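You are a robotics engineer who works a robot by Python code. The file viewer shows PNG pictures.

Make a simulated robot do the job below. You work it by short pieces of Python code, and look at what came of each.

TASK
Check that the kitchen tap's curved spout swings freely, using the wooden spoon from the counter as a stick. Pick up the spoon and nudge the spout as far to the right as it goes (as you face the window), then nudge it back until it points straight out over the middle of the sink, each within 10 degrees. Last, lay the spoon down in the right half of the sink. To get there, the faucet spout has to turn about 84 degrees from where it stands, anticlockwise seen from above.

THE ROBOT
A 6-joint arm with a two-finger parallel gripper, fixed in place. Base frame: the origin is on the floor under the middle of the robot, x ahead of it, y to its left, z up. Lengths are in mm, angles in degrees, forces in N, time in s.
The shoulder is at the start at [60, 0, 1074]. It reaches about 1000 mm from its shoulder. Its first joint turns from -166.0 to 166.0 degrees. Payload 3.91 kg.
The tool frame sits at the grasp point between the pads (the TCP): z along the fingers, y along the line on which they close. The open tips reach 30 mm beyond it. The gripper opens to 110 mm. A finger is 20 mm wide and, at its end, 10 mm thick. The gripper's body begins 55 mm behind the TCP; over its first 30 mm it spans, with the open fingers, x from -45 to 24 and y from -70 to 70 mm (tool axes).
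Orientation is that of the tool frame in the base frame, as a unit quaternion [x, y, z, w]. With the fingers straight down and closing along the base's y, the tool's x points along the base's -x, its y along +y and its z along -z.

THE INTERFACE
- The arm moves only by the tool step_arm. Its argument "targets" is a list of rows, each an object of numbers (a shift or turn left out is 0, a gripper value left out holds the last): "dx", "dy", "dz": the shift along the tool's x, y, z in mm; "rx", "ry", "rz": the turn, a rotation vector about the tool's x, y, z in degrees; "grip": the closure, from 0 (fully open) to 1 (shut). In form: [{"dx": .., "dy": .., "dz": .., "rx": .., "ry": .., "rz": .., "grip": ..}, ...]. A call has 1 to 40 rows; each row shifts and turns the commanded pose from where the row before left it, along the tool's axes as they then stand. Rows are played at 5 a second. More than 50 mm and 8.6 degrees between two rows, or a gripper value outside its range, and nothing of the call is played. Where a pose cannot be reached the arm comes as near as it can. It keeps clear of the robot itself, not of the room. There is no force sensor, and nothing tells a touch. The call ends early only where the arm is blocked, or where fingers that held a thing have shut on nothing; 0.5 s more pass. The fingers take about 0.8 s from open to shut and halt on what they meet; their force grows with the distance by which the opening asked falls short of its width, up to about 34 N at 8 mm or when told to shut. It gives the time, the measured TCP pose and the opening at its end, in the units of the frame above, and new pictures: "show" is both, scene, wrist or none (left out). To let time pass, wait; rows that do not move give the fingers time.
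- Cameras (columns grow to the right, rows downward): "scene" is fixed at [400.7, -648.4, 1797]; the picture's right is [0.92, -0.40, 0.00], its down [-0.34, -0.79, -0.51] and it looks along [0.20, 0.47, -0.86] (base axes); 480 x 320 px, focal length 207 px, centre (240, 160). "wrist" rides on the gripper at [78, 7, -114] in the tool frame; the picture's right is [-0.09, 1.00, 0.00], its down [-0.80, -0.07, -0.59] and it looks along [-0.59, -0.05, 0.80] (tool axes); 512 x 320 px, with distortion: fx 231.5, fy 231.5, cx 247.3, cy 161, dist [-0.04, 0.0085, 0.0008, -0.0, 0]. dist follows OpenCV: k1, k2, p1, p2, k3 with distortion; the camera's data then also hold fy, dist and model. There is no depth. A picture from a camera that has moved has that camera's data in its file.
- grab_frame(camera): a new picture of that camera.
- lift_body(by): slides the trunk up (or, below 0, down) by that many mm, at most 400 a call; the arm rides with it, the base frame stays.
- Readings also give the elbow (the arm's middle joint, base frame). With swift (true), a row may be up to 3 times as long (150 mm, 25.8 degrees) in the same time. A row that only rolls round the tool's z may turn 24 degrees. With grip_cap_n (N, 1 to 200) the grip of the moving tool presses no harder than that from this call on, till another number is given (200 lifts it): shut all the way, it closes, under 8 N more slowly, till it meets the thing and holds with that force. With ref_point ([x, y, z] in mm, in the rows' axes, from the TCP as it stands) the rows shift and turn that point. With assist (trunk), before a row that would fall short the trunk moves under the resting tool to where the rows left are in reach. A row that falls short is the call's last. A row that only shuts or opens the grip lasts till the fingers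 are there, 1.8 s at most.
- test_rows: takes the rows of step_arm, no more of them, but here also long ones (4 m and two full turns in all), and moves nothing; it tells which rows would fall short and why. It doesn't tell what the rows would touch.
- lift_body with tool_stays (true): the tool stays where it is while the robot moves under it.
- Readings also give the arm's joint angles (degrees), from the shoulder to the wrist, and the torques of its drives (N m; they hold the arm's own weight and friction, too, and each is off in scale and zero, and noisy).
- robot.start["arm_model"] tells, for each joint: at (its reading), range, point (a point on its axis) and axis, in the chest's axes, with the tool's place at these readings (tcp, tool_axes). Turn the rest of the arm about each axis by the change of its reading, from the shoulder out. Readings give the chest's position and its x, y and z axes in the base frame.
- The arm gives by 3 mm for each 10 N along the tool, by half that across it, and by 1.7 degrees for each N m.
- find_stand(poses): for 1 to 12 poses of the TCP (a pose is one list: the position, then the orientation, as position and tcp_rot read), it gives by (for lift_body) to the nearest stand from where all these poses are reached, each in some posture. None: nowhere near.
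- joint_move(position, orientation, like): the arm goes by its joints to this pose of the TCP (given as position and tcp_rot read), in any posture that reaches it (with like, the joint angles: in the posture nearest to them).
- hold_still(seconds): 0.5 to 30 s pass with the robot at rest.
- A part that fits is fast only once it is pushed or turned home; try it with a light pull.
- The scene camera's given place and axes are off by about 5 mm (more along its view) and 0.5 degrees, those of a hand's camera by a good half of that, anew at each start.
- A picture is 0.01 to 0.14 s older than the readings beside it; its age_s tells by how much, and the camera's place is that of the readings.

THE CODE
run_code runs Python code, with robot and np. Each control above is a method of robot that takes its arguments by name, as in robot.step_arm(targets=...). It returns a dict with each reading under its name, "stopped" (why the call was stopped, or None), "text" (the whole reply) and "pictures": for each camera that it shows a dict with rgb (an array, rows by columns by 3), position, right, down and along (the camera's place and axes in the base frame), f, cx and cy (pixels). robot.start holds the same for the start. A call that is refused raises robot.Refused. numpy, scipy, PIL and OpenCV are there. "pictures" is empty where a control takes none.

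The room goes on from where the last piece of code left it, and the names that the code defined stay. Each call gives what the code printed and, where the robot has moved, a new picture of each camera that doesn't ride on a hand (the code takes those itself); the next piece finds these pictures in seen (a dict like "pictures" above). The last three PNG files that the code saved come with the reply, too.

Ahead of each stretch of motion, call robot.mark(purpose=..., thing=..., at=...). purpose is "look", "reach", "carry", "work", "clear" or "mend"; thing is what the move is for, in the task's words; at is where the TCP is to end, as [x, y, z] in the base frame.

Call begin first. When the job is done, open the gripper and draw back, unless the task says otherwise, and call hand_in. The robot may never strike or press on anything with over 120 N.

Request:
begin()

```text
The code runs in /workdir/runs/start0.
time_s: 0.0
position: [288.7, -213.3, 1408.8]
tcp_rot: [0.0, 1.0, -0.001, 0.002]
gripper_width: 110.0
joint angles: [30.7, 1.0, 0.0, 63.6, 0.0, 115.2, -30.7]
joint torques: [-0.61, -6.72, 1.08, -9.18, -0.78, -0.03, 0.0]
elbow: [23.4, 22.0, 1505.0]
trunk travel left (down, up): [-489.0, 51.0]
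chest position: [0.2, 0.3, 1073.5]
chest axes: [[1.0, 0.0, 0.0], [0.0, 1.0, 0.0004], [0.0, -0.0004, 1.0]]
at 0 s; pictures: scene
```

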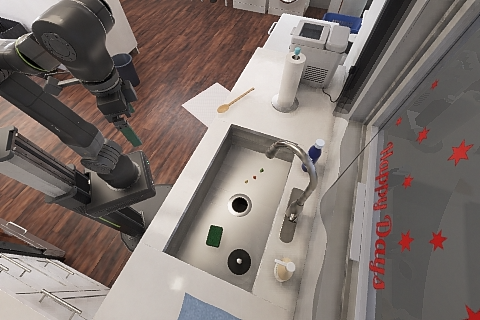

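```python
import numpy as np, cv2
from PIL import Image
print(robot.start.keys())
print(robot.start['text'])
print(robot.start['arm_model'])
s=robot.grab_frame(camera='scene'); w=robot.grab_frame(camera='wrist')
S0=s['pictures']['scene']; W0=w['pictures']['wrist']
print({k:v for k,v in S0.items() if k!='rgb'})
print({k:v for k,v in W0.items() if k!='rgb'})
Image.fromarray(S0['rgb']).resize((1440,960),Image.LANCZOS).save('s.png')
Image.fromarray(W0['rgb']).resize((1536,960),Image.LANCZOS).save('w.png')
```

```text
dict_keys(['stopped', 'text', 'time_s', 'position', 'tcp_rot', 'gripper_width', 'joint angles', 'joint torques', 'elbow', 'trunk travel left (down, up)', 'chest position', 'chest axes', 'pictures', 'arm_model'])
time_s: 0.0
position: [288.7, -213.3, 1408.8]
tcp_rot: [0.0, 1.0, -0.001, 0.002]
gripper_width: 110.0
joint angles: [30.7, 1.0, 0.0, 63.6, 0.0, 115.2, -30.7]
joint torques: [-0.61, -6.72, 1.08, -9.18, -0.78, -0.03, 0.0]
elbow: [23.4, 22.0, 1505.0]
trunk travel left (down, up): [-489.0, 51.0]
chest position: [0.2, 0.3, 1073.5]
chest axes: [[1.0, 0.0, 0.0], [0.0, 1.0, 0.0004], [0.0, -0.0004, 1.0]]
{'at': [30.74, 1.02, 0.0, 63.59, -0.04, 115.16, -30.73], 'range': [[-164.0, 164.0], [-84.0, 118.0], [0.0, 0.0], [2.0, 152.0], [-164.0, 164.0], [-115.0, 115.0], [-172.0, 172.0]], 'point': [[60.0, 0.3, -179.9], [60.0, 0.4, 0.1], [62.0, -0.7, 129.1], [23.7, 22.2, 430.9], [131.6, -42.0, 435.2], [288.4, -210.9, 540.2], [288.6, -211.1, 470.2]], 'axis': [[0.0, -0.0004, -1.0], [0.5112, 0.8595, -0.0003], [0.0, 0.0, 0.0], [0.5112, 0.8595, -0.0003], [0.7765, -0.4617, 0.4288], [0.5114, 0.8593, -0.001], [0.003, -0.0029, -1.0]], 'slides': [False, False, False, False, False, False, False], 'tcp': [289.0, -211.5, 335.2], 'tool_axes': [[-1.0, 0.0005, -0.003], [0.0005, 1.0, -0.0029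], [0.003, -0.0029, -1.0]]}
{'position': array([ 400.7, -648.4, 1797. ]), 'right': array([ 0.9175, -0.3978,  0.    ]), 'down': array([-0.3429, -0.7908, -0.507 ]), 'along': array([ 0.2017,  0.4651, -0.862 ]), 'f': 206.8, 'cx': 240.0, 'cy': 160.0, 'age_s': 0.076}
{'position': array([ 211.4, -206.2, 1522.9]), 'right': array([ 0.09  ,  0.996 , -0.0021]), 'down': array([ 0.7986, -0.0709,  0.5976]), 'along': array([ 0.595 , -0.0555, -0.8018]), 'f': 231.5, 'cx': 247.3, 'cy': 161.0, 'fy': 231.5, 'dist': array([-0.04  ,  0.0085,  0.0008, -0.    ,  0.    ]), 'model': 'radial', 'age_s': 0.038}
at 0 s; pictures: s.png, w.png
```

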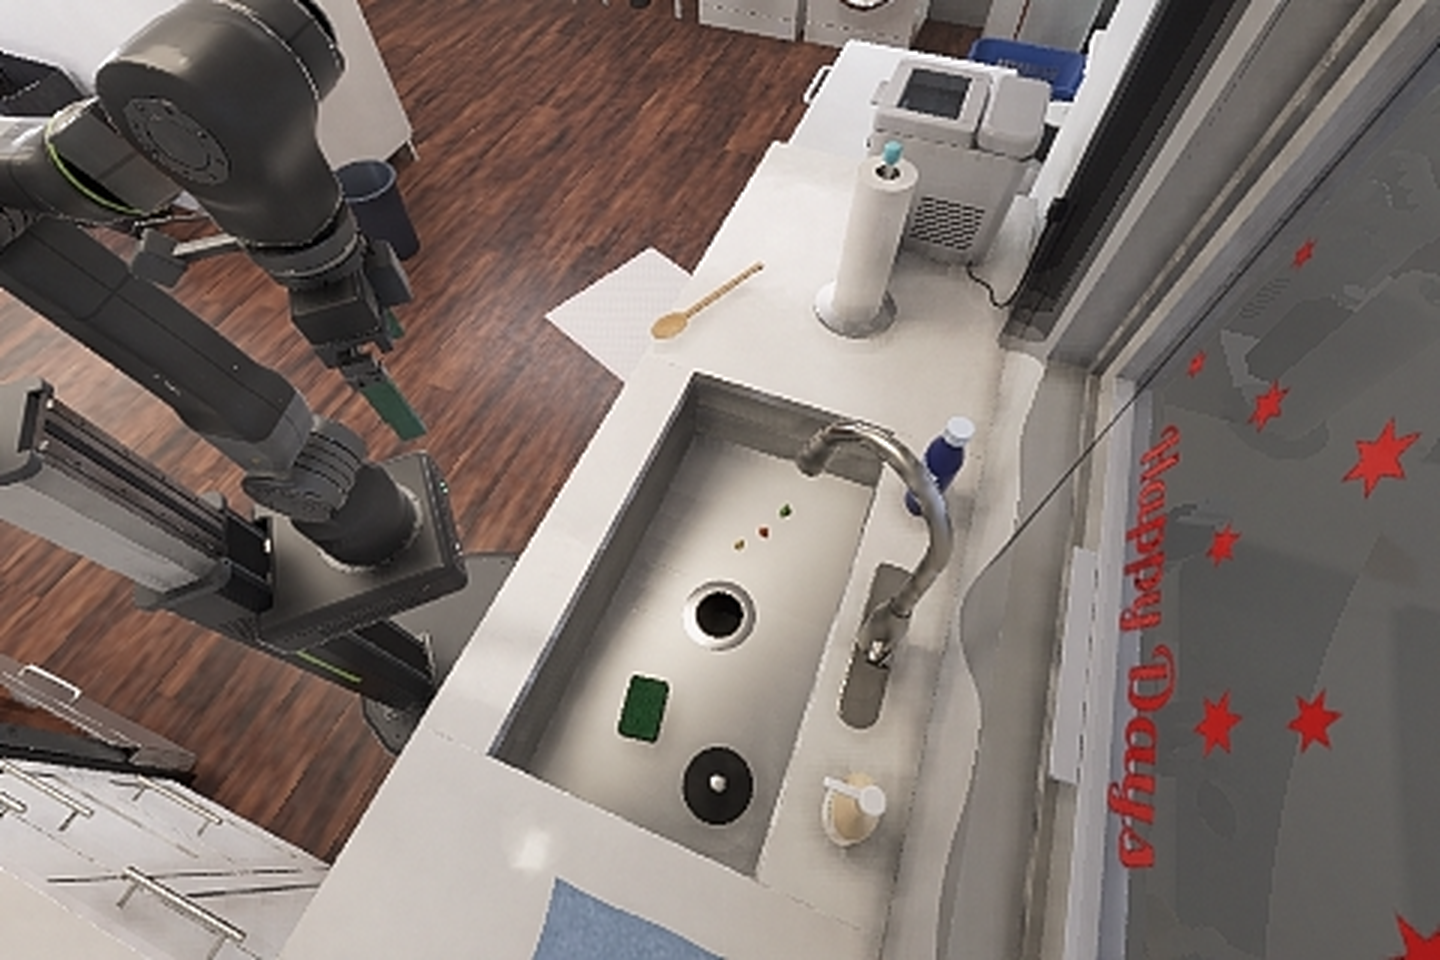

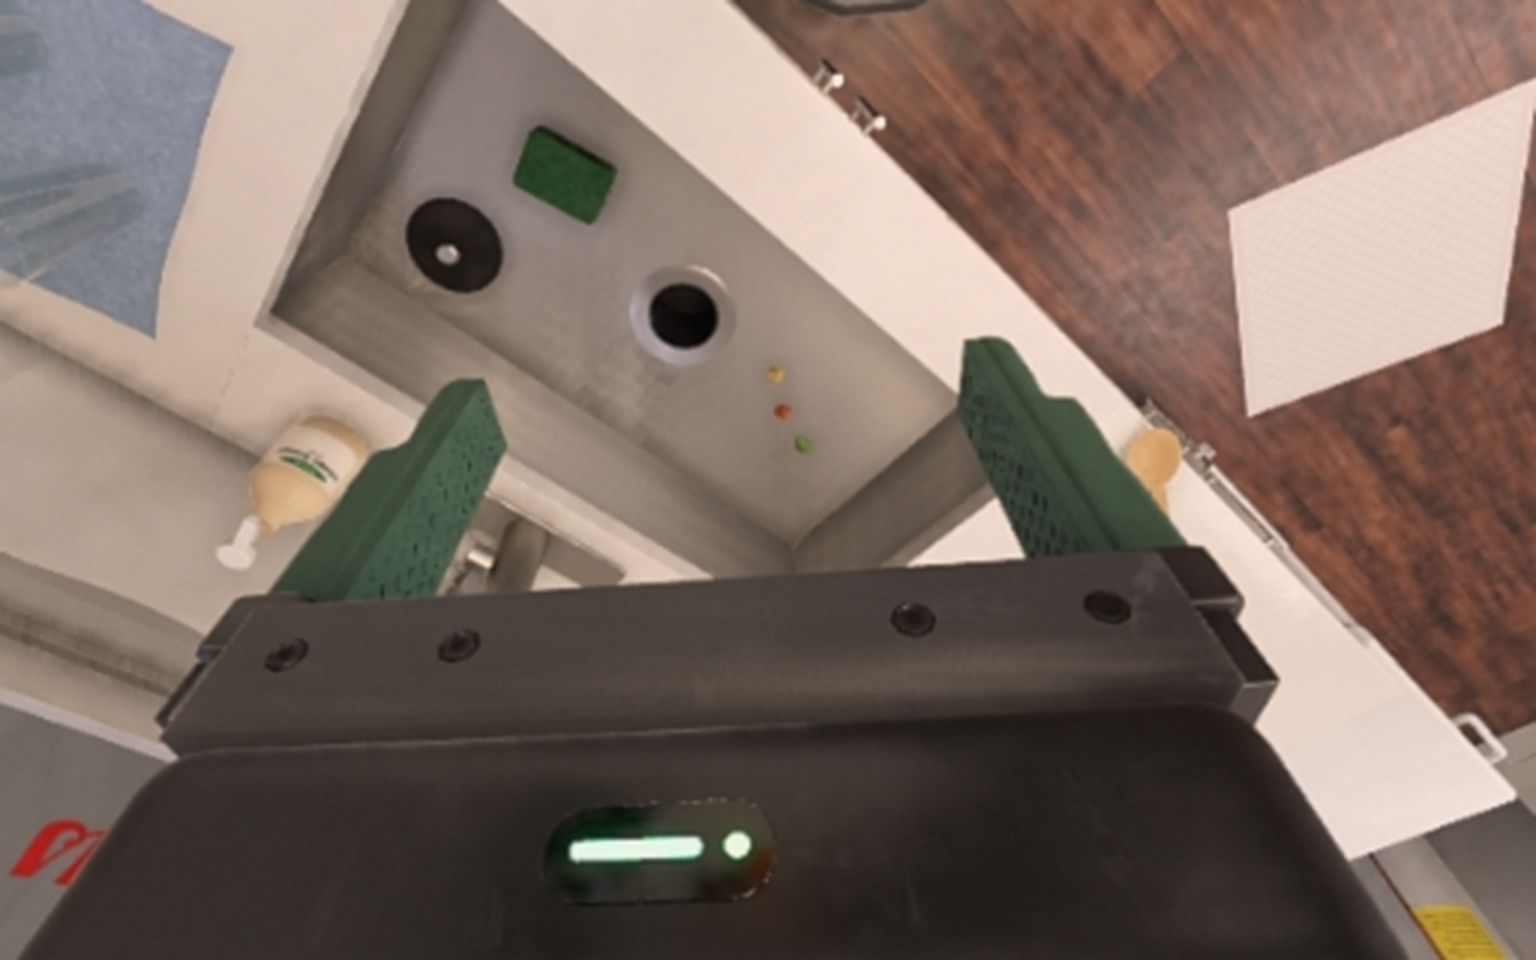

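```python
from scipy.spatial.transform import Rotation as Rot
np.set_printoptions(precision=1,suppress=True)
def ray(c,u,v):
    if 'dist' in c:
        K=np.array([[c['f'],0,c['cx']],[0,c['fy'],c['cy']],[0,0,1.]])
        x,y=cv2.undistortPoints(np.array([[[u,v]]],float),K,np.array(c['dist'],float))[0,0]
    else:
        x,y=(u-c['cx'])/c['f'],(v-c['cy'])/c['f']
    d=x*np.array(c['right'])+y*np.array(c['down'])+np.array(c['along'])
    return np.array(c['position'],float),d/np.linalg.norm(d)
def proj(c,P):
    P=np.atleast_2d(P)-c['position']
    Q=np.stack([P@c['right'],P@c['down'],P@c['along']],1)
    if 'dist' in c:
        K=np.array([[c['f'],0,c['cx']],[0,c['fy'],c['cy']],[0,0,1.]])
        return cv2.projectPoints(Q,np.zeros(3),np.zeros(3),K,np.array(c['dist'],float))[0][:,0]
    return np.stack([c['cx']+c['f']*Q[:,0]/Q[:,2],c['cy']+c['f']*Q[:,1]/Q[:,2]],1)
def onz(c,u,v,z):
    o,d=ray(c,u,v); return o+d*(z-o[2])/d[2]
def tri(obs):
    A=np.zeros((3,3));b=np.zeros(3);R=[]
    for c,u,v in obs:
        o,d=ray(c,u,v);M=np.eye(3)-np.outer(d,d);A+=M;b+=M@o;R.append((o,M))
    p=np.linalg.solve(A,b)
    return p,[round(float(np.linalg.norm(M@(p-o))),1) for o,M in R]
def crop(c,x0,y0,x1,y1,k,name,pts=None,grid=10):
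    im=cv2.resize(c['rgb'][y0:y1,x0:x1],None,fx=k,fy=k,interpolation=cv2.INTER_CUBIC).copy()
    if grid:
        for x in range((x0//grid+1)*grid,x1,grid):
            cv2.line(im,(int((x-x0)*k),0),(int((x-x0)*k),8),(255,255,0),1);cv2.putText(im,str(x),(int((x-x0)*k)-12,20),0,0.4,(255,0,0),1)
        for y in range((y0//grid+1)*grid,y1,grid):
            cv2.line(im,(0,int((y-y0)*k)),(8,int((y-y0)*k)),(255,255,0),1);cv2.putText(im,str(y),(10,int((y-y0)*k)+4),0,0.4,(255,0,0),1)
    if pts is not None:
        for u,v in proj(c,np.array(pts,float)):
            cv2.circle(im,(int((u-x0)*k),int((v-y0)*k)),2,(0,255,0),-1)
    Image.fromarray(im).save(name)
pairs={'drain':((719,614),(684,316)),'knob':((718,783),(448,254)),'green':((786,511),(803,445)),'red':((764,532),(783,411)),'yel':((740,545),(775,375)),
'sinkBR':((755,877),(256,322)),'spoonbowl':((670,326),(1153,457)),'soap top':((872,800),(234,556)),'towel':((556,878),(234,47)),'sponge':((643,708),(563,177))}
for k,(a,b) in pairs.items():
    print(k,*tri([(S0,a[0]/3,a[1]/3),(W0,b[0]/3,b[1]/3)]))
crop(S0,250,125,340,250,8,'a.png')
crop(S0,205,75,270,125,14,'b.png')
```

```text
drain [ 547.  -314.   706.8] [5.6, 5.6]
knob [ 435.2 -569.4  734.6] [5.1, 5.1]
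green [ 750.8 -174.4  709.8] [5.5, 5.5]
red [ 690.9 -199.6  712.9] [6.0, 6.0]
yel [ 636.6 -206.5  712.1] [5.4, 5.4]
sinkBR [ 429.5 -694.2  911.9] [3.7, 3.7]
spoonbowl [657.7 185.3 919.8] [5.9, 5.9]
soap top [ 559.7 -671.2 1099.3] [4.4, 4.4]
towel [ 211.1 -600.   912.1] [4.9, 4.9]
sponge [ 366.6 -418.5  731.4] [5.3, 5.3]
at 0 s; pictures: a.png, b.png
```

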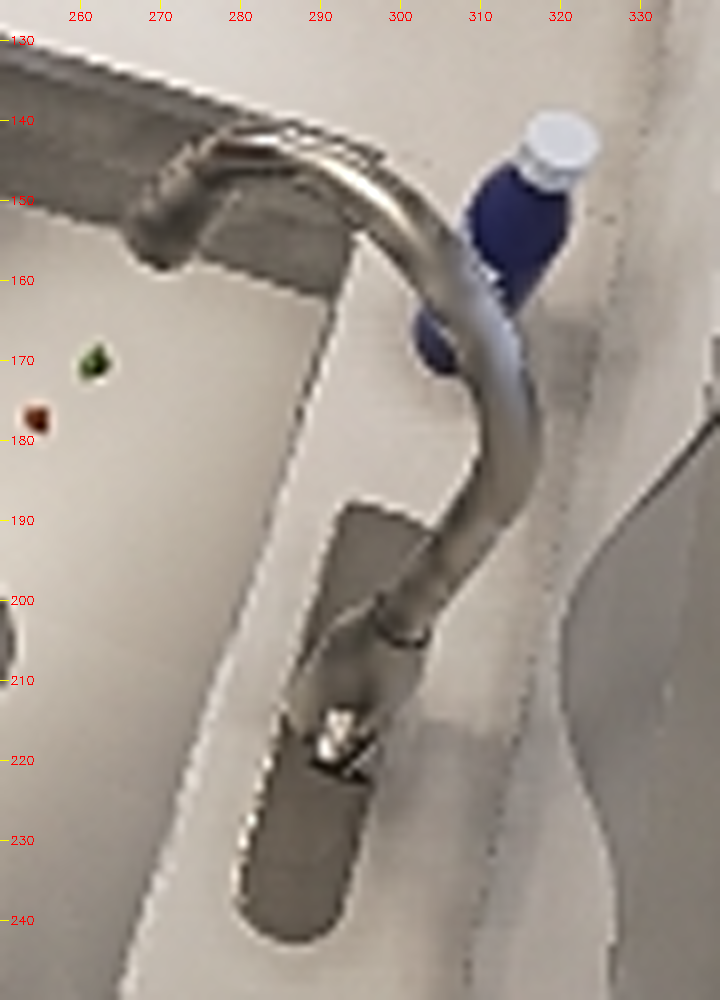

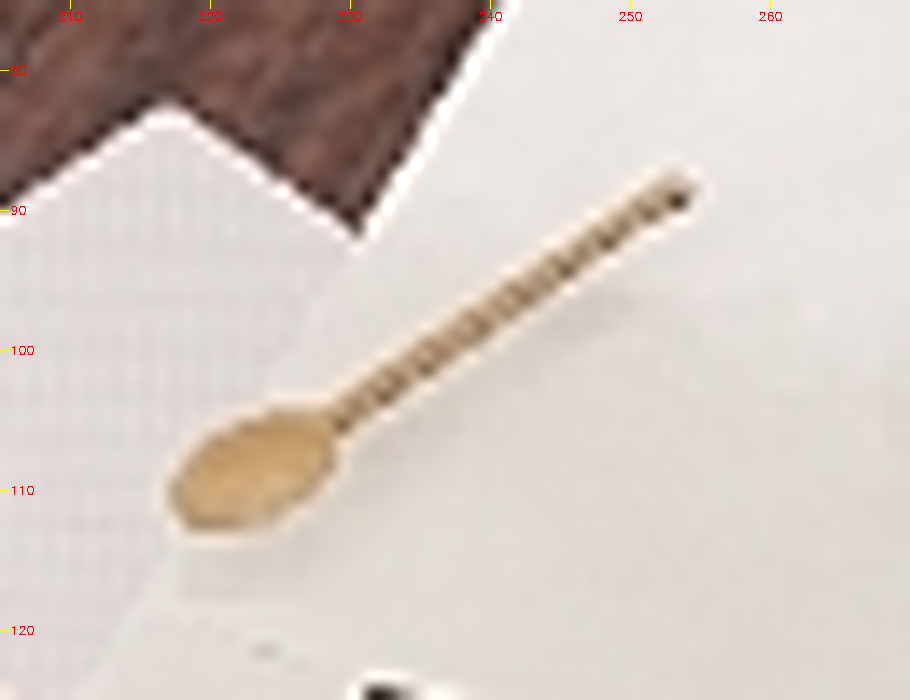

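```python
def top(c,z,x0,x1,y0,y1,k,name,step=100):
    # picture: columns = -y, rows = -x
    xs=np.arange(x1,x0,-1/k);ys=np.arange(y1,y0,-1/k)
    Y,X=np.meshgrid(ys,xs)
    P=np.stack([X.ravel(),Y.ravel(),np.full(X.size,z)],1)
    Q=P-c['position'];Q=np.stack([Q@c['right'],Q@c['down'],Q@c['along']],1)
    x=Q[:,0]/Q[:,2];y=Q[:,1]/Q[:,2]
    if 'dist' in c:
        k1,k2,p1,p2,k3=c['dist'];r2=x*x+y*y;s=1+k1*r2+k2*r2*r2
        x,y=x*s+2*p1*x*y+p2*(r2+2*x*x),y*s+p1*(r2+2*y*y)+2*p2*x*y
    u=c['cx']+c['f']*x-0.5;v=c['cy']+c['f']*y-0.5
    u[Q[:,2]<=0]=-10
    im=cv2.remap(c['rgb'],u.reshape(X.shape).astype(np.float32),v.reshape(X.shape).astype(np.float32),cv2.INTER_CUBIC)
    for x in range(int(np.ceil(x0/step))*step,x1,step):
        r=int((x1-x)*k);cv2.line(im,(0,r),(im.shape[1],r),(0,160,255),1);cv2.putText(im,str(x),(2,r-2),0,0.45,(255,0,0),1)
    for y in range(int(np.ceil(y0/step))*step,y1,step):
        r=int((y1-y)*k);cv2.line(im,(r,0),(r,im.shape[0]),(0,160,255),1);cv2.putText(im,str(y),(r+2,14),0,0.45,(255,0,0),1)
    Image.fromarray(im).save(name)
top(S0,913,0,1300,-900,700,0.8,'t.png')
for k,(u,v) in {'FL':(694,372),'FR':(486,755),'BR':(755,877),'BL':(893,432),'plateL':(297*3,188*3),'plateR':(286*3,243*3),'bottle':(305.5*3,168*3),'towelbase':(853,310)}.items():
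    print(k,onz(S0,u/3,v/3,913))
for z in (915,920,930):
    print(z,onz(S0,217.3,111.5,z),onz(S0,228.5,105.5,z),onz(S0,254,88.3,z))
```

```text
FL [655.4  59.3 913. ]
FR [ 159.6 -433.2  913. ]
BR [ 426.1 -695.6  913. ]
BL [ 920.8 -202.1  913. ]
plateL [ 788.4 -412.5  913. ]
plateR [ 623.2 -599.3  913. ]
bottle [ 881.  -339.1  913. ]
towelbase [1002.6   80.9  913. ]
915 [616.  175.6 915. ] [692.6 193.9 915. ] [892.6 267.2 915. ]
920 [614.8 170.9 920. ] [690.9 189.2 920. ] [889.8 262.  920. ]
930 [612.4 161.6 930. ] [687.6 179.6 930. ] [884.2 251.6 930. ]
at 0 s; pictures: t.png
```

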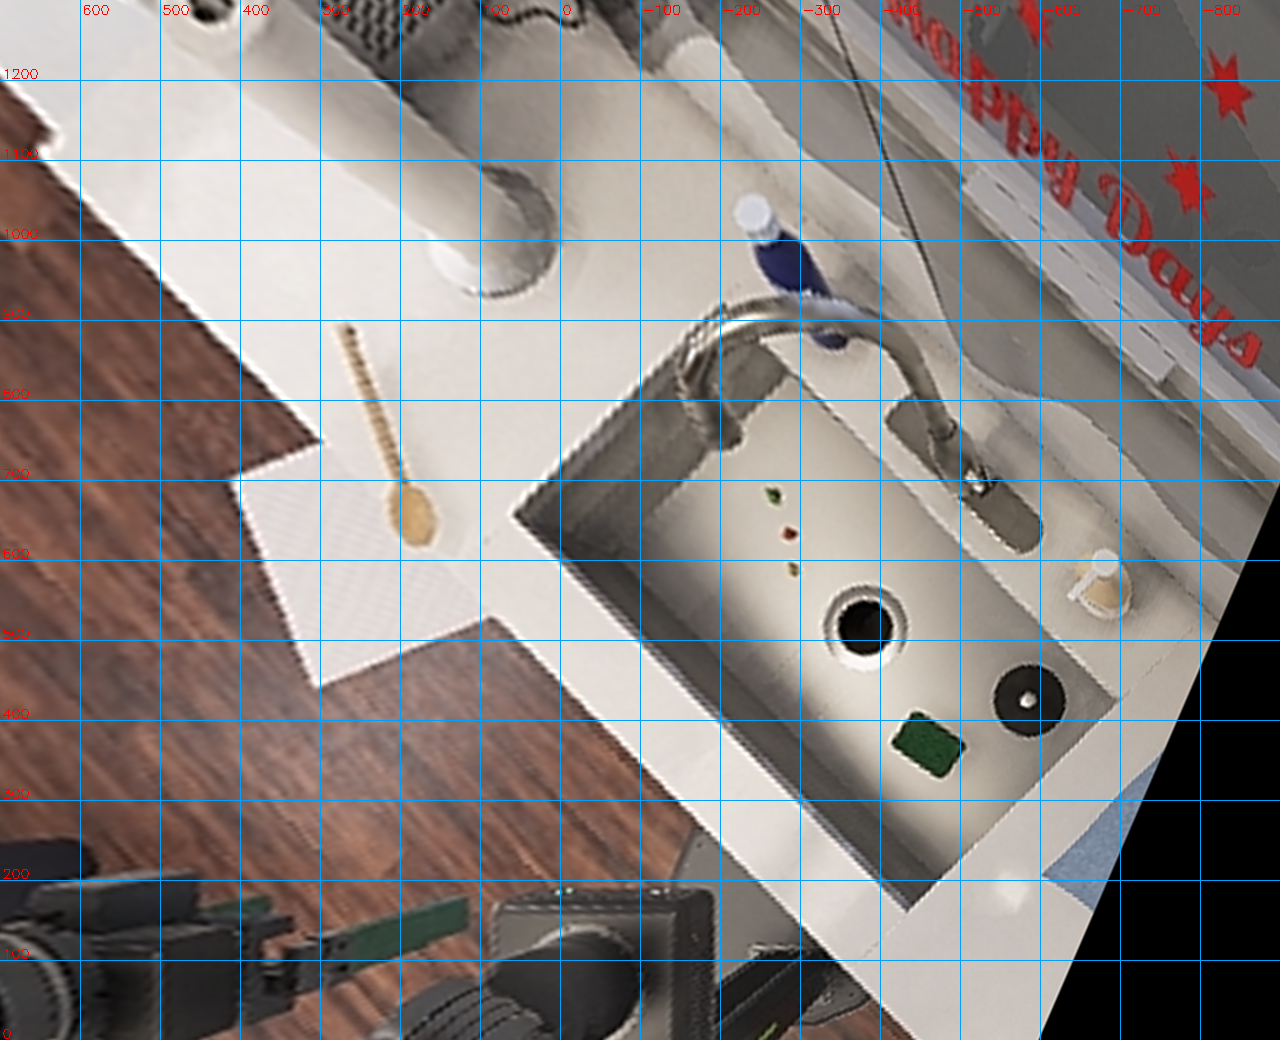

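```python
from scipy.optimize import least_squares
crop(S0,260,132,325,212,12,'a.png')
crop(S0,272,180,317,248,14,'b.png')
crop(W0,135,150,225,210,12,'c.png')
cl=np.array([(403,620),(450,555),(495,490),(511,430),(503,370),(478,310),(440,260),(400,215),(350,175),(300,152),(250,148),(210,160),(180,195),(160,235)])/8+[250,125]
B=np.array([706,-500.])
for th in (90,95,100,105,110,115,120):
    e=np.array([np.cos(np.radians(th)),np.sin(np.radians(th)),0]);n=np.array([-e[1],e[0],0])
    out=[]
    for u,v in cl:
        o,d=ray(S0,u,v);t=(np.r_[B,0]-o)@n/(d@n);p=o+t*d
        out.append((int((p-np.r_[B,0])@e),int(p[2])))
    print(th,out)
```

```text
90 [(-5, 1057), (-4, 1138), (-3, 1204), (5, 1240), (21, 1260), (43, 1270), (67, 1268), (93, 1262), (123, 1248), (154, 1224), (184, 1188), (208, 1146), (223, 1094), (232, 1044)]
95 [(-5, 1056), (-4, 1137), (-3, 1203), (5, 1241), (20, 1263), (40, 1276), (63, 1277), (87, 1276), (115, 1266), (142, 1248), (168, 1217), (189, 1181), (203, 1135), (210, 1089)]
100 [(-5, 1055), (-4, 1136), (-3, 1203), (5, 1242), (19, 1266), (39, 1282), (61, 1286), (82, 1288), (108, 1282), (133, 1268), (156, 1242), (175, 1211), (187, 1169), (193, 1127)]
105 [(-5, 1054), (-4, 1135), (-3, 1202), (5, 1243), (19, 1269), (38, 1287), (58, 1294), (79, 1298), (103, 1296), (126, 1285), (147, 1264), (164, 1237), (174, 1198), (180, 1159)]
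110 [(-5, 1053), (-4, 1135), (-3, 1202), (4, 1243), (19, 1272), (37, 1292), (57, 1302), (76, 1308), (99, 1309), (120, 1302), (140, 1284), (155, 1260), (164, 1224), (169, 1187)]
115 [(-5, 1052), (-4, 1134), (-3, 1201), (4, 1244), (18, 1274), (36, 1297), (56, 1309), (75, 1318), (96, 1321), (116, 1316), (134, 1301), (148, 1280), (157, 1247), (161, 1213)]
120 [(-5, 1051), (-4, 1133), (-3, 1201), (4, 1245), (18, 1277), (36, 1301), (55, 1316), (73, 1327), (94, 1333), (113, 1330), (130, 1318), (143, 1299), (151, 1269), (155, 1236)]
at 0 s; pictures: a.png, b.png, c.png
```

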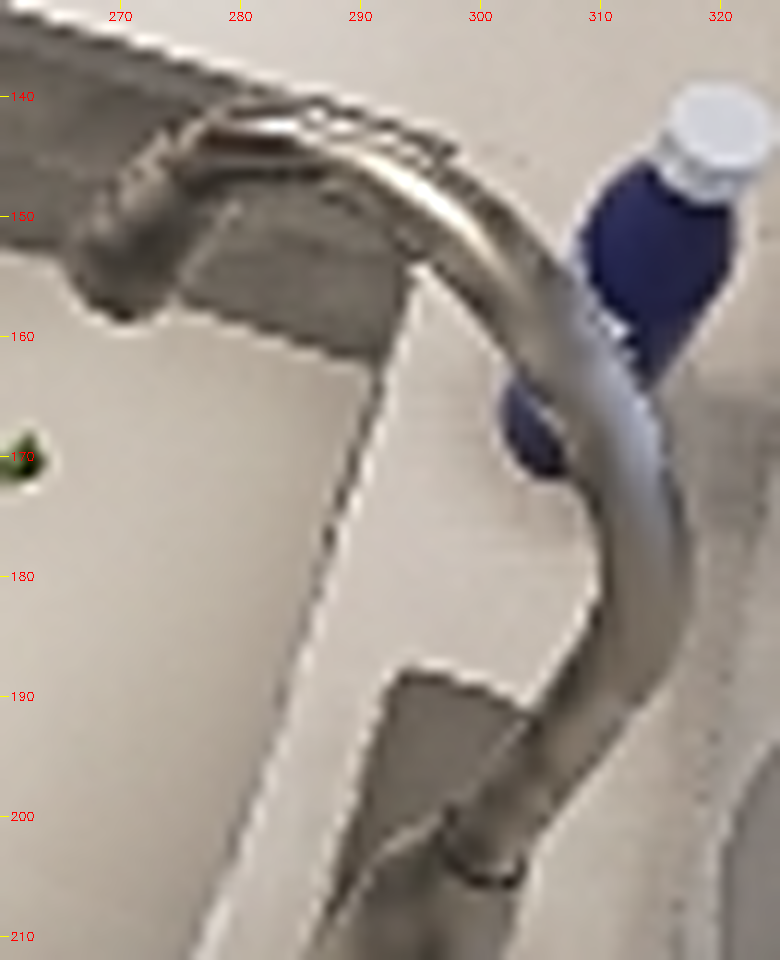

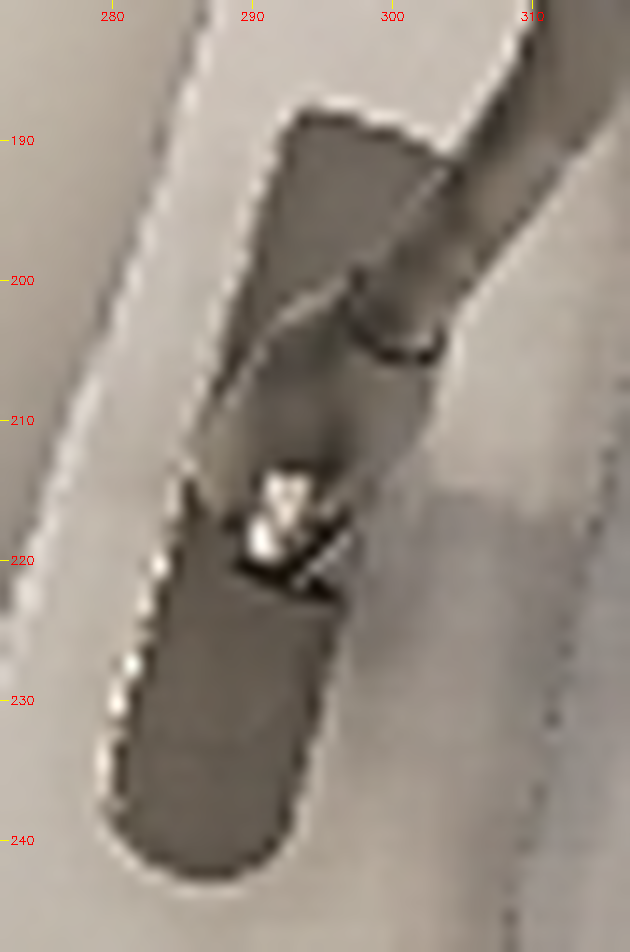

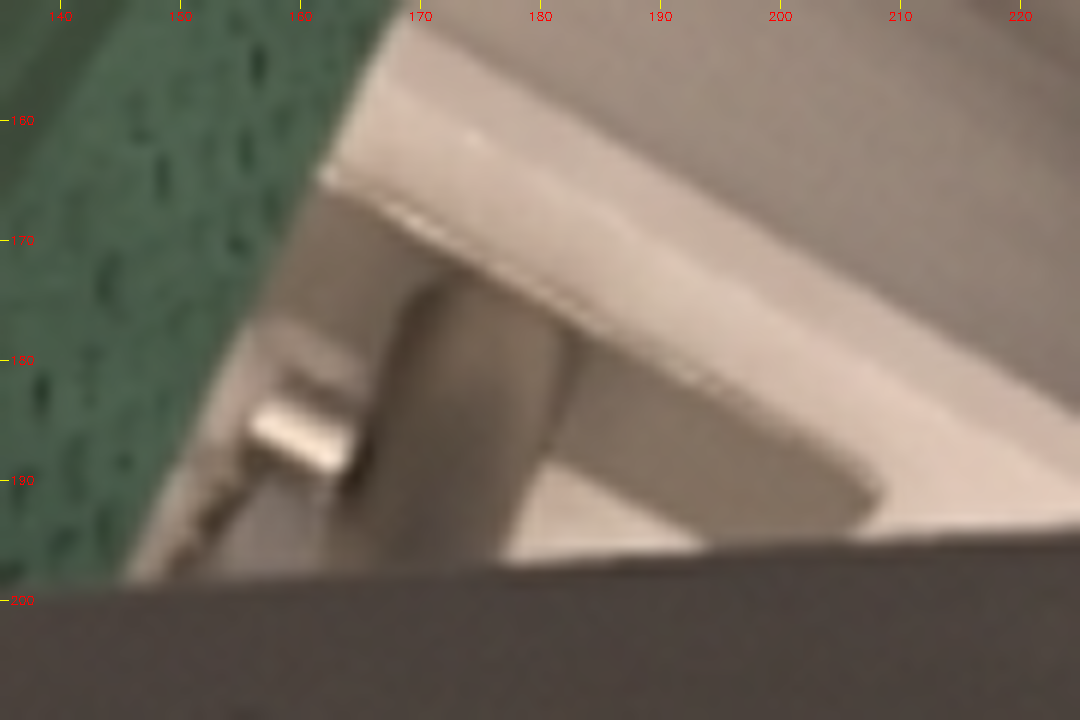

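```python
def Rdown(az):  # tool x at bearing az, fingers down
    a=np.radians(az);x=np.array([np.cos(a),np.sin(a),0]);z=np.array([0,0,-1.])
    return Rot.from_matrix(np.stack([x,np.cross(z,x),z],1))
st=robot.start
def pose(r=None):
    r=r or st
    return np.array(r['position'],float),Rot.from_quat(r['tcp_rot'])
def rows_for(poses,grips=None,base=None):
    p,R=base or pose();rows=[]
    for i,(q,Q) in enumerate(poses):
        d=R.inv().apply(np.array(q)-p);w=(R.inv()*Q).as_rotvec(degrees=True)
        row=dict(dx=d[0],dy=d[1],dz=d[2],rx=w[0],ry=w[1],rz=w[2]);row={k:round(float(v),3) for k,v in row.items()}
        if grips is not None and grips[i] is not None: row['grip']=float(grips[i])
        rows.append(row);p,R=np.array(q),Q
    return rows
def ease(n):
    v=np.minimum(1,np.minimum(np.arange(1,n+1),np.arange(n,0,-1))/2.5);return np.cumsum(v)/v.sum()
def line(p1,R1,step=42,rstep=7,base=None):
    p0,R0=base or pose();p1=np.array(p1,float);w=(R0.inv()*R1).as_rotvec()
    n=1
    while True:
        s=ease(n);m=np.max(np.diff(np.r_[0,s]))
        if m*np.linalg.norm(p1-p0)<=step and m*np.degrees(np.linalg.norm(w))<=rstep:break
        n+=1
    return [(p0+(p1-p0)*t,R0*Rot.from_rotvec(w*t)) for t in s]
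def go(poses,grips=None,show='both',**k):
    global st
    st=robot.step_arm(targets=rows_for(poses,grips),show=show,**k)
    print(st['text']);return st
def P7(p,az): return [float(x) for x in np.r_[p,Rdown(az).as_quat()]]
def polar(th,r,z,B=B): return np.array([B[0]+r*np.cos(np.radians(th)),B[1]+r*np.sin(np.radians(th)),z])
seq=[([430,-80,1375],194),([725,203,1040],198),([725,203,945],198),([700,150,1150],190),(polar(95,300,1227),95),(polar(140,300,1227),140),(polar(190,300,1227),190),(polar(215,300,1227),215),(polar(142,300,1227),142),([445,-364,1100],135),([445,-364,744],135)]
print(robot.test_rows(targets=rows_for([(p,Rdown(a)) for p,a in seq]))['text'])
def wcam(p,R):
    p0,R0=pose(robot.start);c=dict(W0);T=R*R0.inv()
    c['position']=np.array(p)+T.apply(W0['position']-p0)
    for k in('right','down','along'):c[k]=T.apply(W0[k])
    return c
for p,a in [([430,-80,1375],194),([420,-100,1395],192),([450,-90,1390],190),([440,-110,1400],192)]:
    print(p,a,proj(wcam(p,Rdown(a)),np.array([polar(110,169,1180),polar(110,164,1224),polar(105,180,1150)]))*3)
```

```text
would fall short: row 8, 9 (row 8: joint 3, 5 at its end (1 is at the shoulder); short by 77.0 mm and 14.0 degrees; another posture of the arm reaches the last pose; with assist the robot looks for a place from which the rows are in reach)
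[430, -80, 1375] 194 [[244.4 516.1]
 [190.  569.3]
 [300.5 502.5]]
[420, -100, 1395] 192 [[316.2 523.7]
 [271.7 574.1]
 [364.8 509.9]]
[450, -90, 1390] 190 [[298.7 501.5]
 [250.9 552.3]
 [350.6 488.1]]
[440, -110, 1400] 192 [[328.7 495.2]
 [284.3 544.1]
 [377.3 483. ]]
at 0 s; pictures: scene
```

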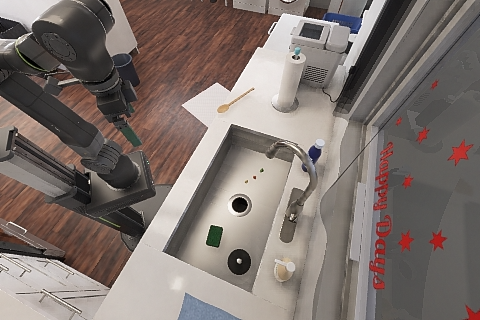

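```python
robot.mark(purpose='reach',thing='wooden spoon',at=[725,205,945])
ps=line([440,-75,1365],Rdown(192))
go(ps,list(np.linspace(0.1,0.5,len(ps))))
S1=st['pictures']['scene'];W1=st['pictures']['wrist']
W1=robot.grab_frame(camera='wrist')['pictures']['wrist']
Image.fromarray(W1['rgb']).resize((1536,960),Image.LANCZOS).save('w.png')
```

```text
time_s: 2.5
position: [441.4, -72.2, 1365.4]
tcp_rot: [-0.104, 0.995, 0.002, -0.002]
gripper_width: 55.1
joint angles: [1.5, 10.0, 0.0, 61.8, 0.2, 108.5, -13.3]
joint torques: [-0.94, -11.17, 1.09, -9.59, -0.83, 0.03, 0.02]
elbow: [83.6, -1.8, 1504.3]
joints allow a turn about the tool's z of: [180.0, -150.0]
trunk travel left (down, up): [-489.0, 51.0]
chest position: [0.6, -0.4, 1073.8]
chest axes: [[1.0, 0.0, -0.0004], [0.0, 1.0, 0.0001], [0.0004, -0.0001, 1.0]]
at 2 s; pictures: scene, w.png
```

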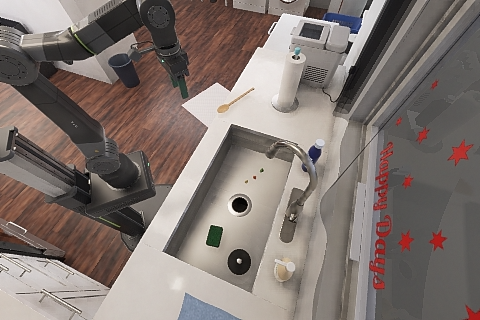

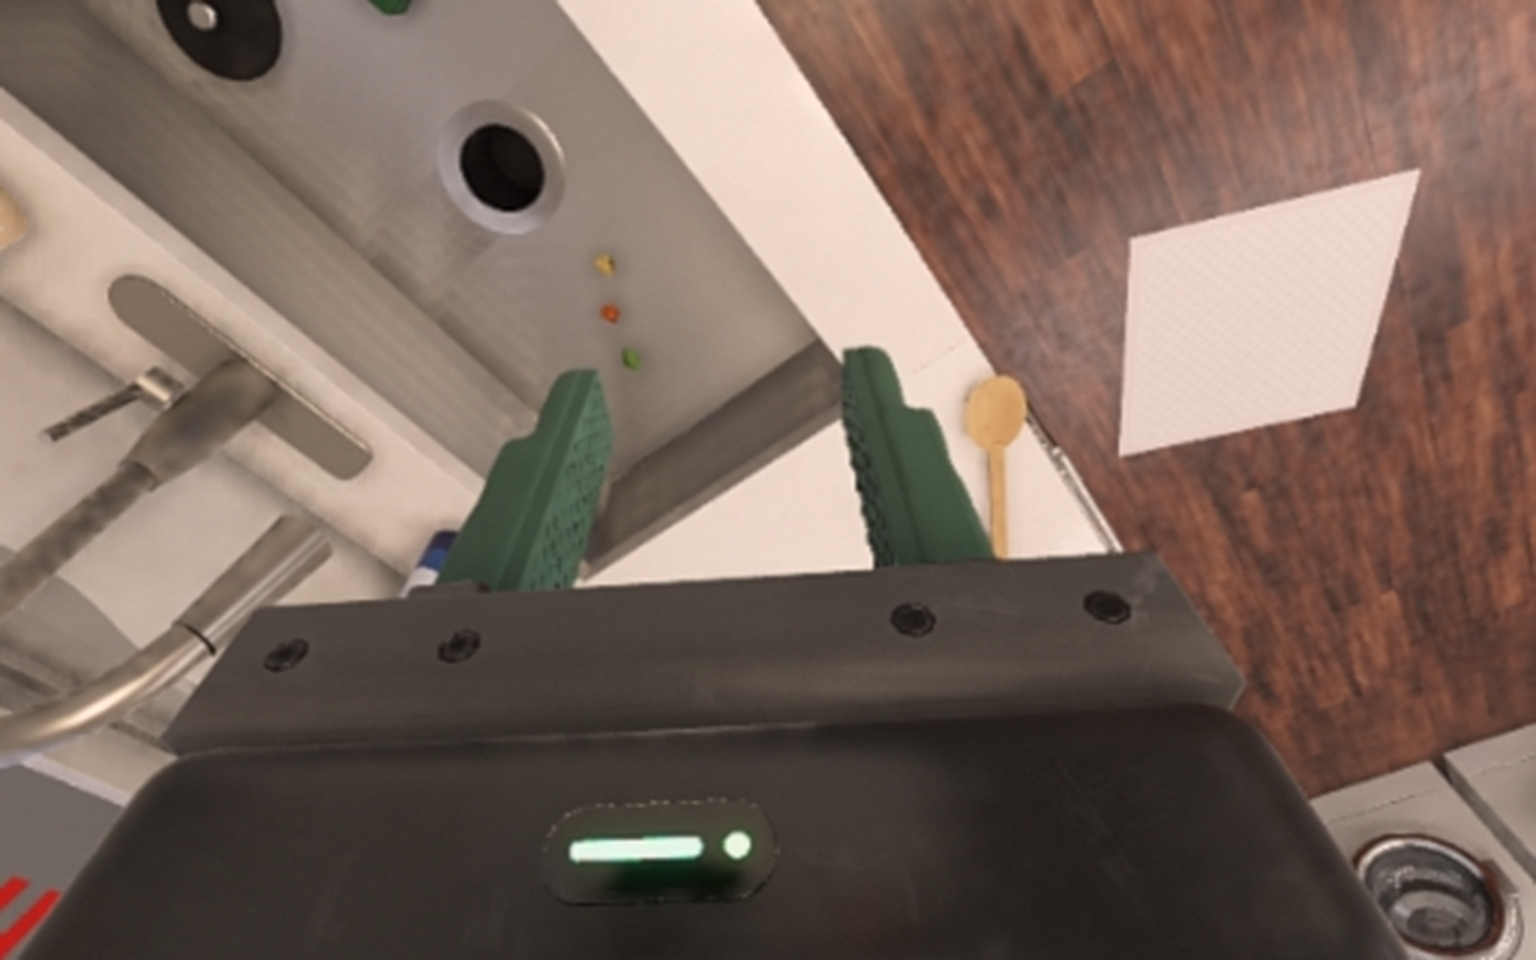

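```python
for k,(a,b) in {'headtip':((270,154.3),(306,536)),'collar':((300.4,202.3),(138,474)),'plateR':((286.3,242.5),(114,281)),'spoon tip':((217.3,111.5),(998,375)),'bowl':((223.2,108.6),(996,412)),'neck':((228.5,105.5),(996,448)),'drain':((719/3,614/3),(502,167))}.items():
    print(k,*tri([(S0,*a),(W1,b[0]/3,b[1]/3)]))
print(onz(W1,996/3,450/3,922),onz(W1,1000/3,555/3,922))
crop(W1,0,80,140,270,6,'a.png')
crop(W1,300,110,365,195,12,'b.png')
```

```text
headtip [ 666.5 -320.3 1154.8] [5.1, 5.1]
collar [ 710.2 -503.8 1059.2] [4.1, 4.1]
plateR [ 628.4 -597.4  905.6] [1.3, 1.3]
spoon tip [621.2 181.1 914.4] [5.6, 5.6]
bowl [662.2 194.7 908.5] [5.7, 5.7]
neck [700.9 207.4 908.2] [6.9, 6.9]
drain [ 547.  -314.5  700.1] [3.9, 3.9]
[702.  206.1 922. ] [833.8 256.4 922. ]
at 2 s; pictures: a.png, b.png
```

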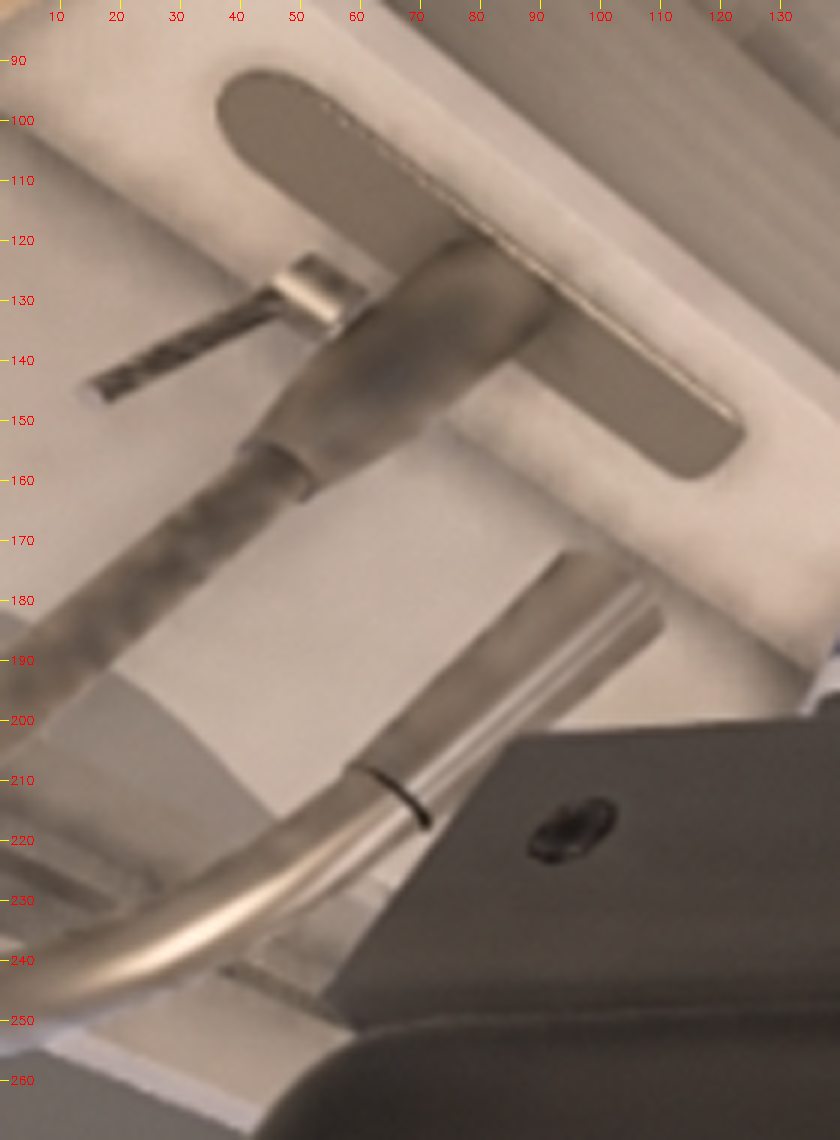

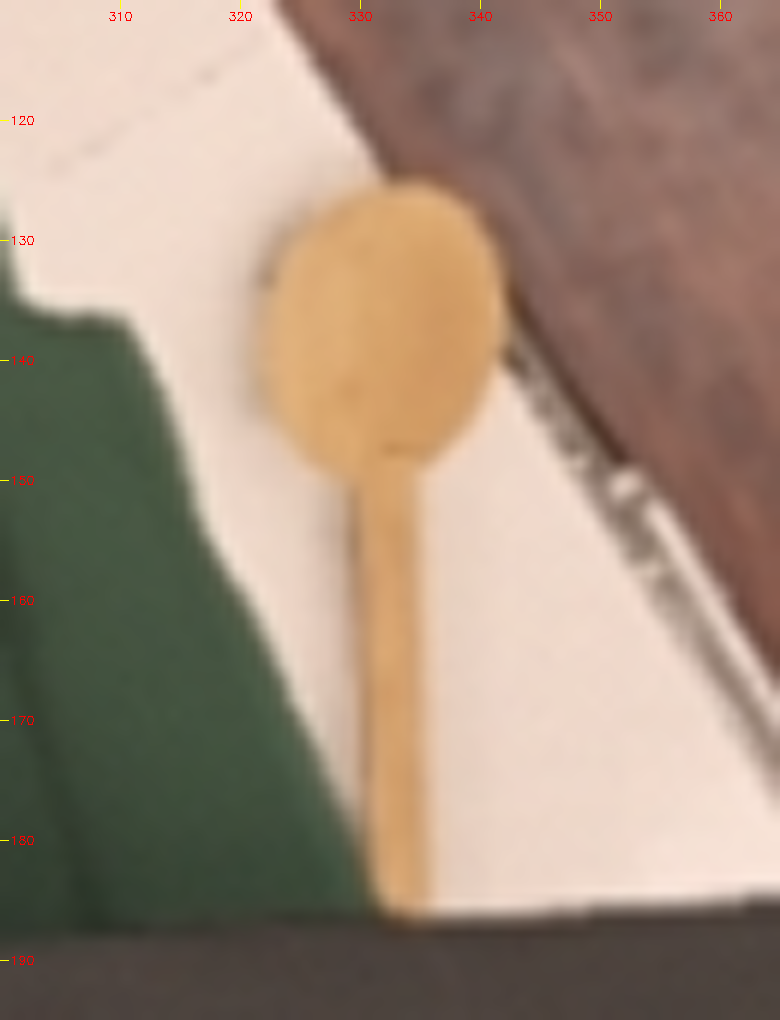

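```python
ps=line([715,203,1045],Rdown(200))
go(ps,[0.55]*len(ps),show='none')
S2=robot.grab_frame(camera='scene')['pictures']['scene']
r=robot.grab_frame(camera='wrist');W2=r['pictures']['wrist'];print(r['text'])
Image.fromarray(W2['rgb']).resize((1536,960),Image.LANCZOS).save('w.png')
crop(S2,190,10,310,130,8,'a.png')
```

```text
time_s: 6.5
position: [715.5, 198.5, 1043.1]
tcp_rot: [-0.173, 0.985, -0.004, -0.001]
gripper_width: 48.9
joint angles: [-22.4, 56.7, 0.0, 41.8, -0.4, 81.7, 2.6]
joint torques: [-0.3, -28.97, 1.14, -8.84, -0.86, -0.08, -0.06]
elbow: [366.2, 125.2, 1351.4]
joints allow a turn about the tool's z of: [170.0, -170.0]
trunk travel left (down, up): [-489.0, 51.0]
chest position: [1.8, 0.0, 1073.0]
chest axes: [[1.0, 0.0, -0.0019], [0.0, 1.0, -0.0009], [0.0019, 0.0009, 1.0]]
taken
at 6 s; pictures: scene, w.png, a.png
```

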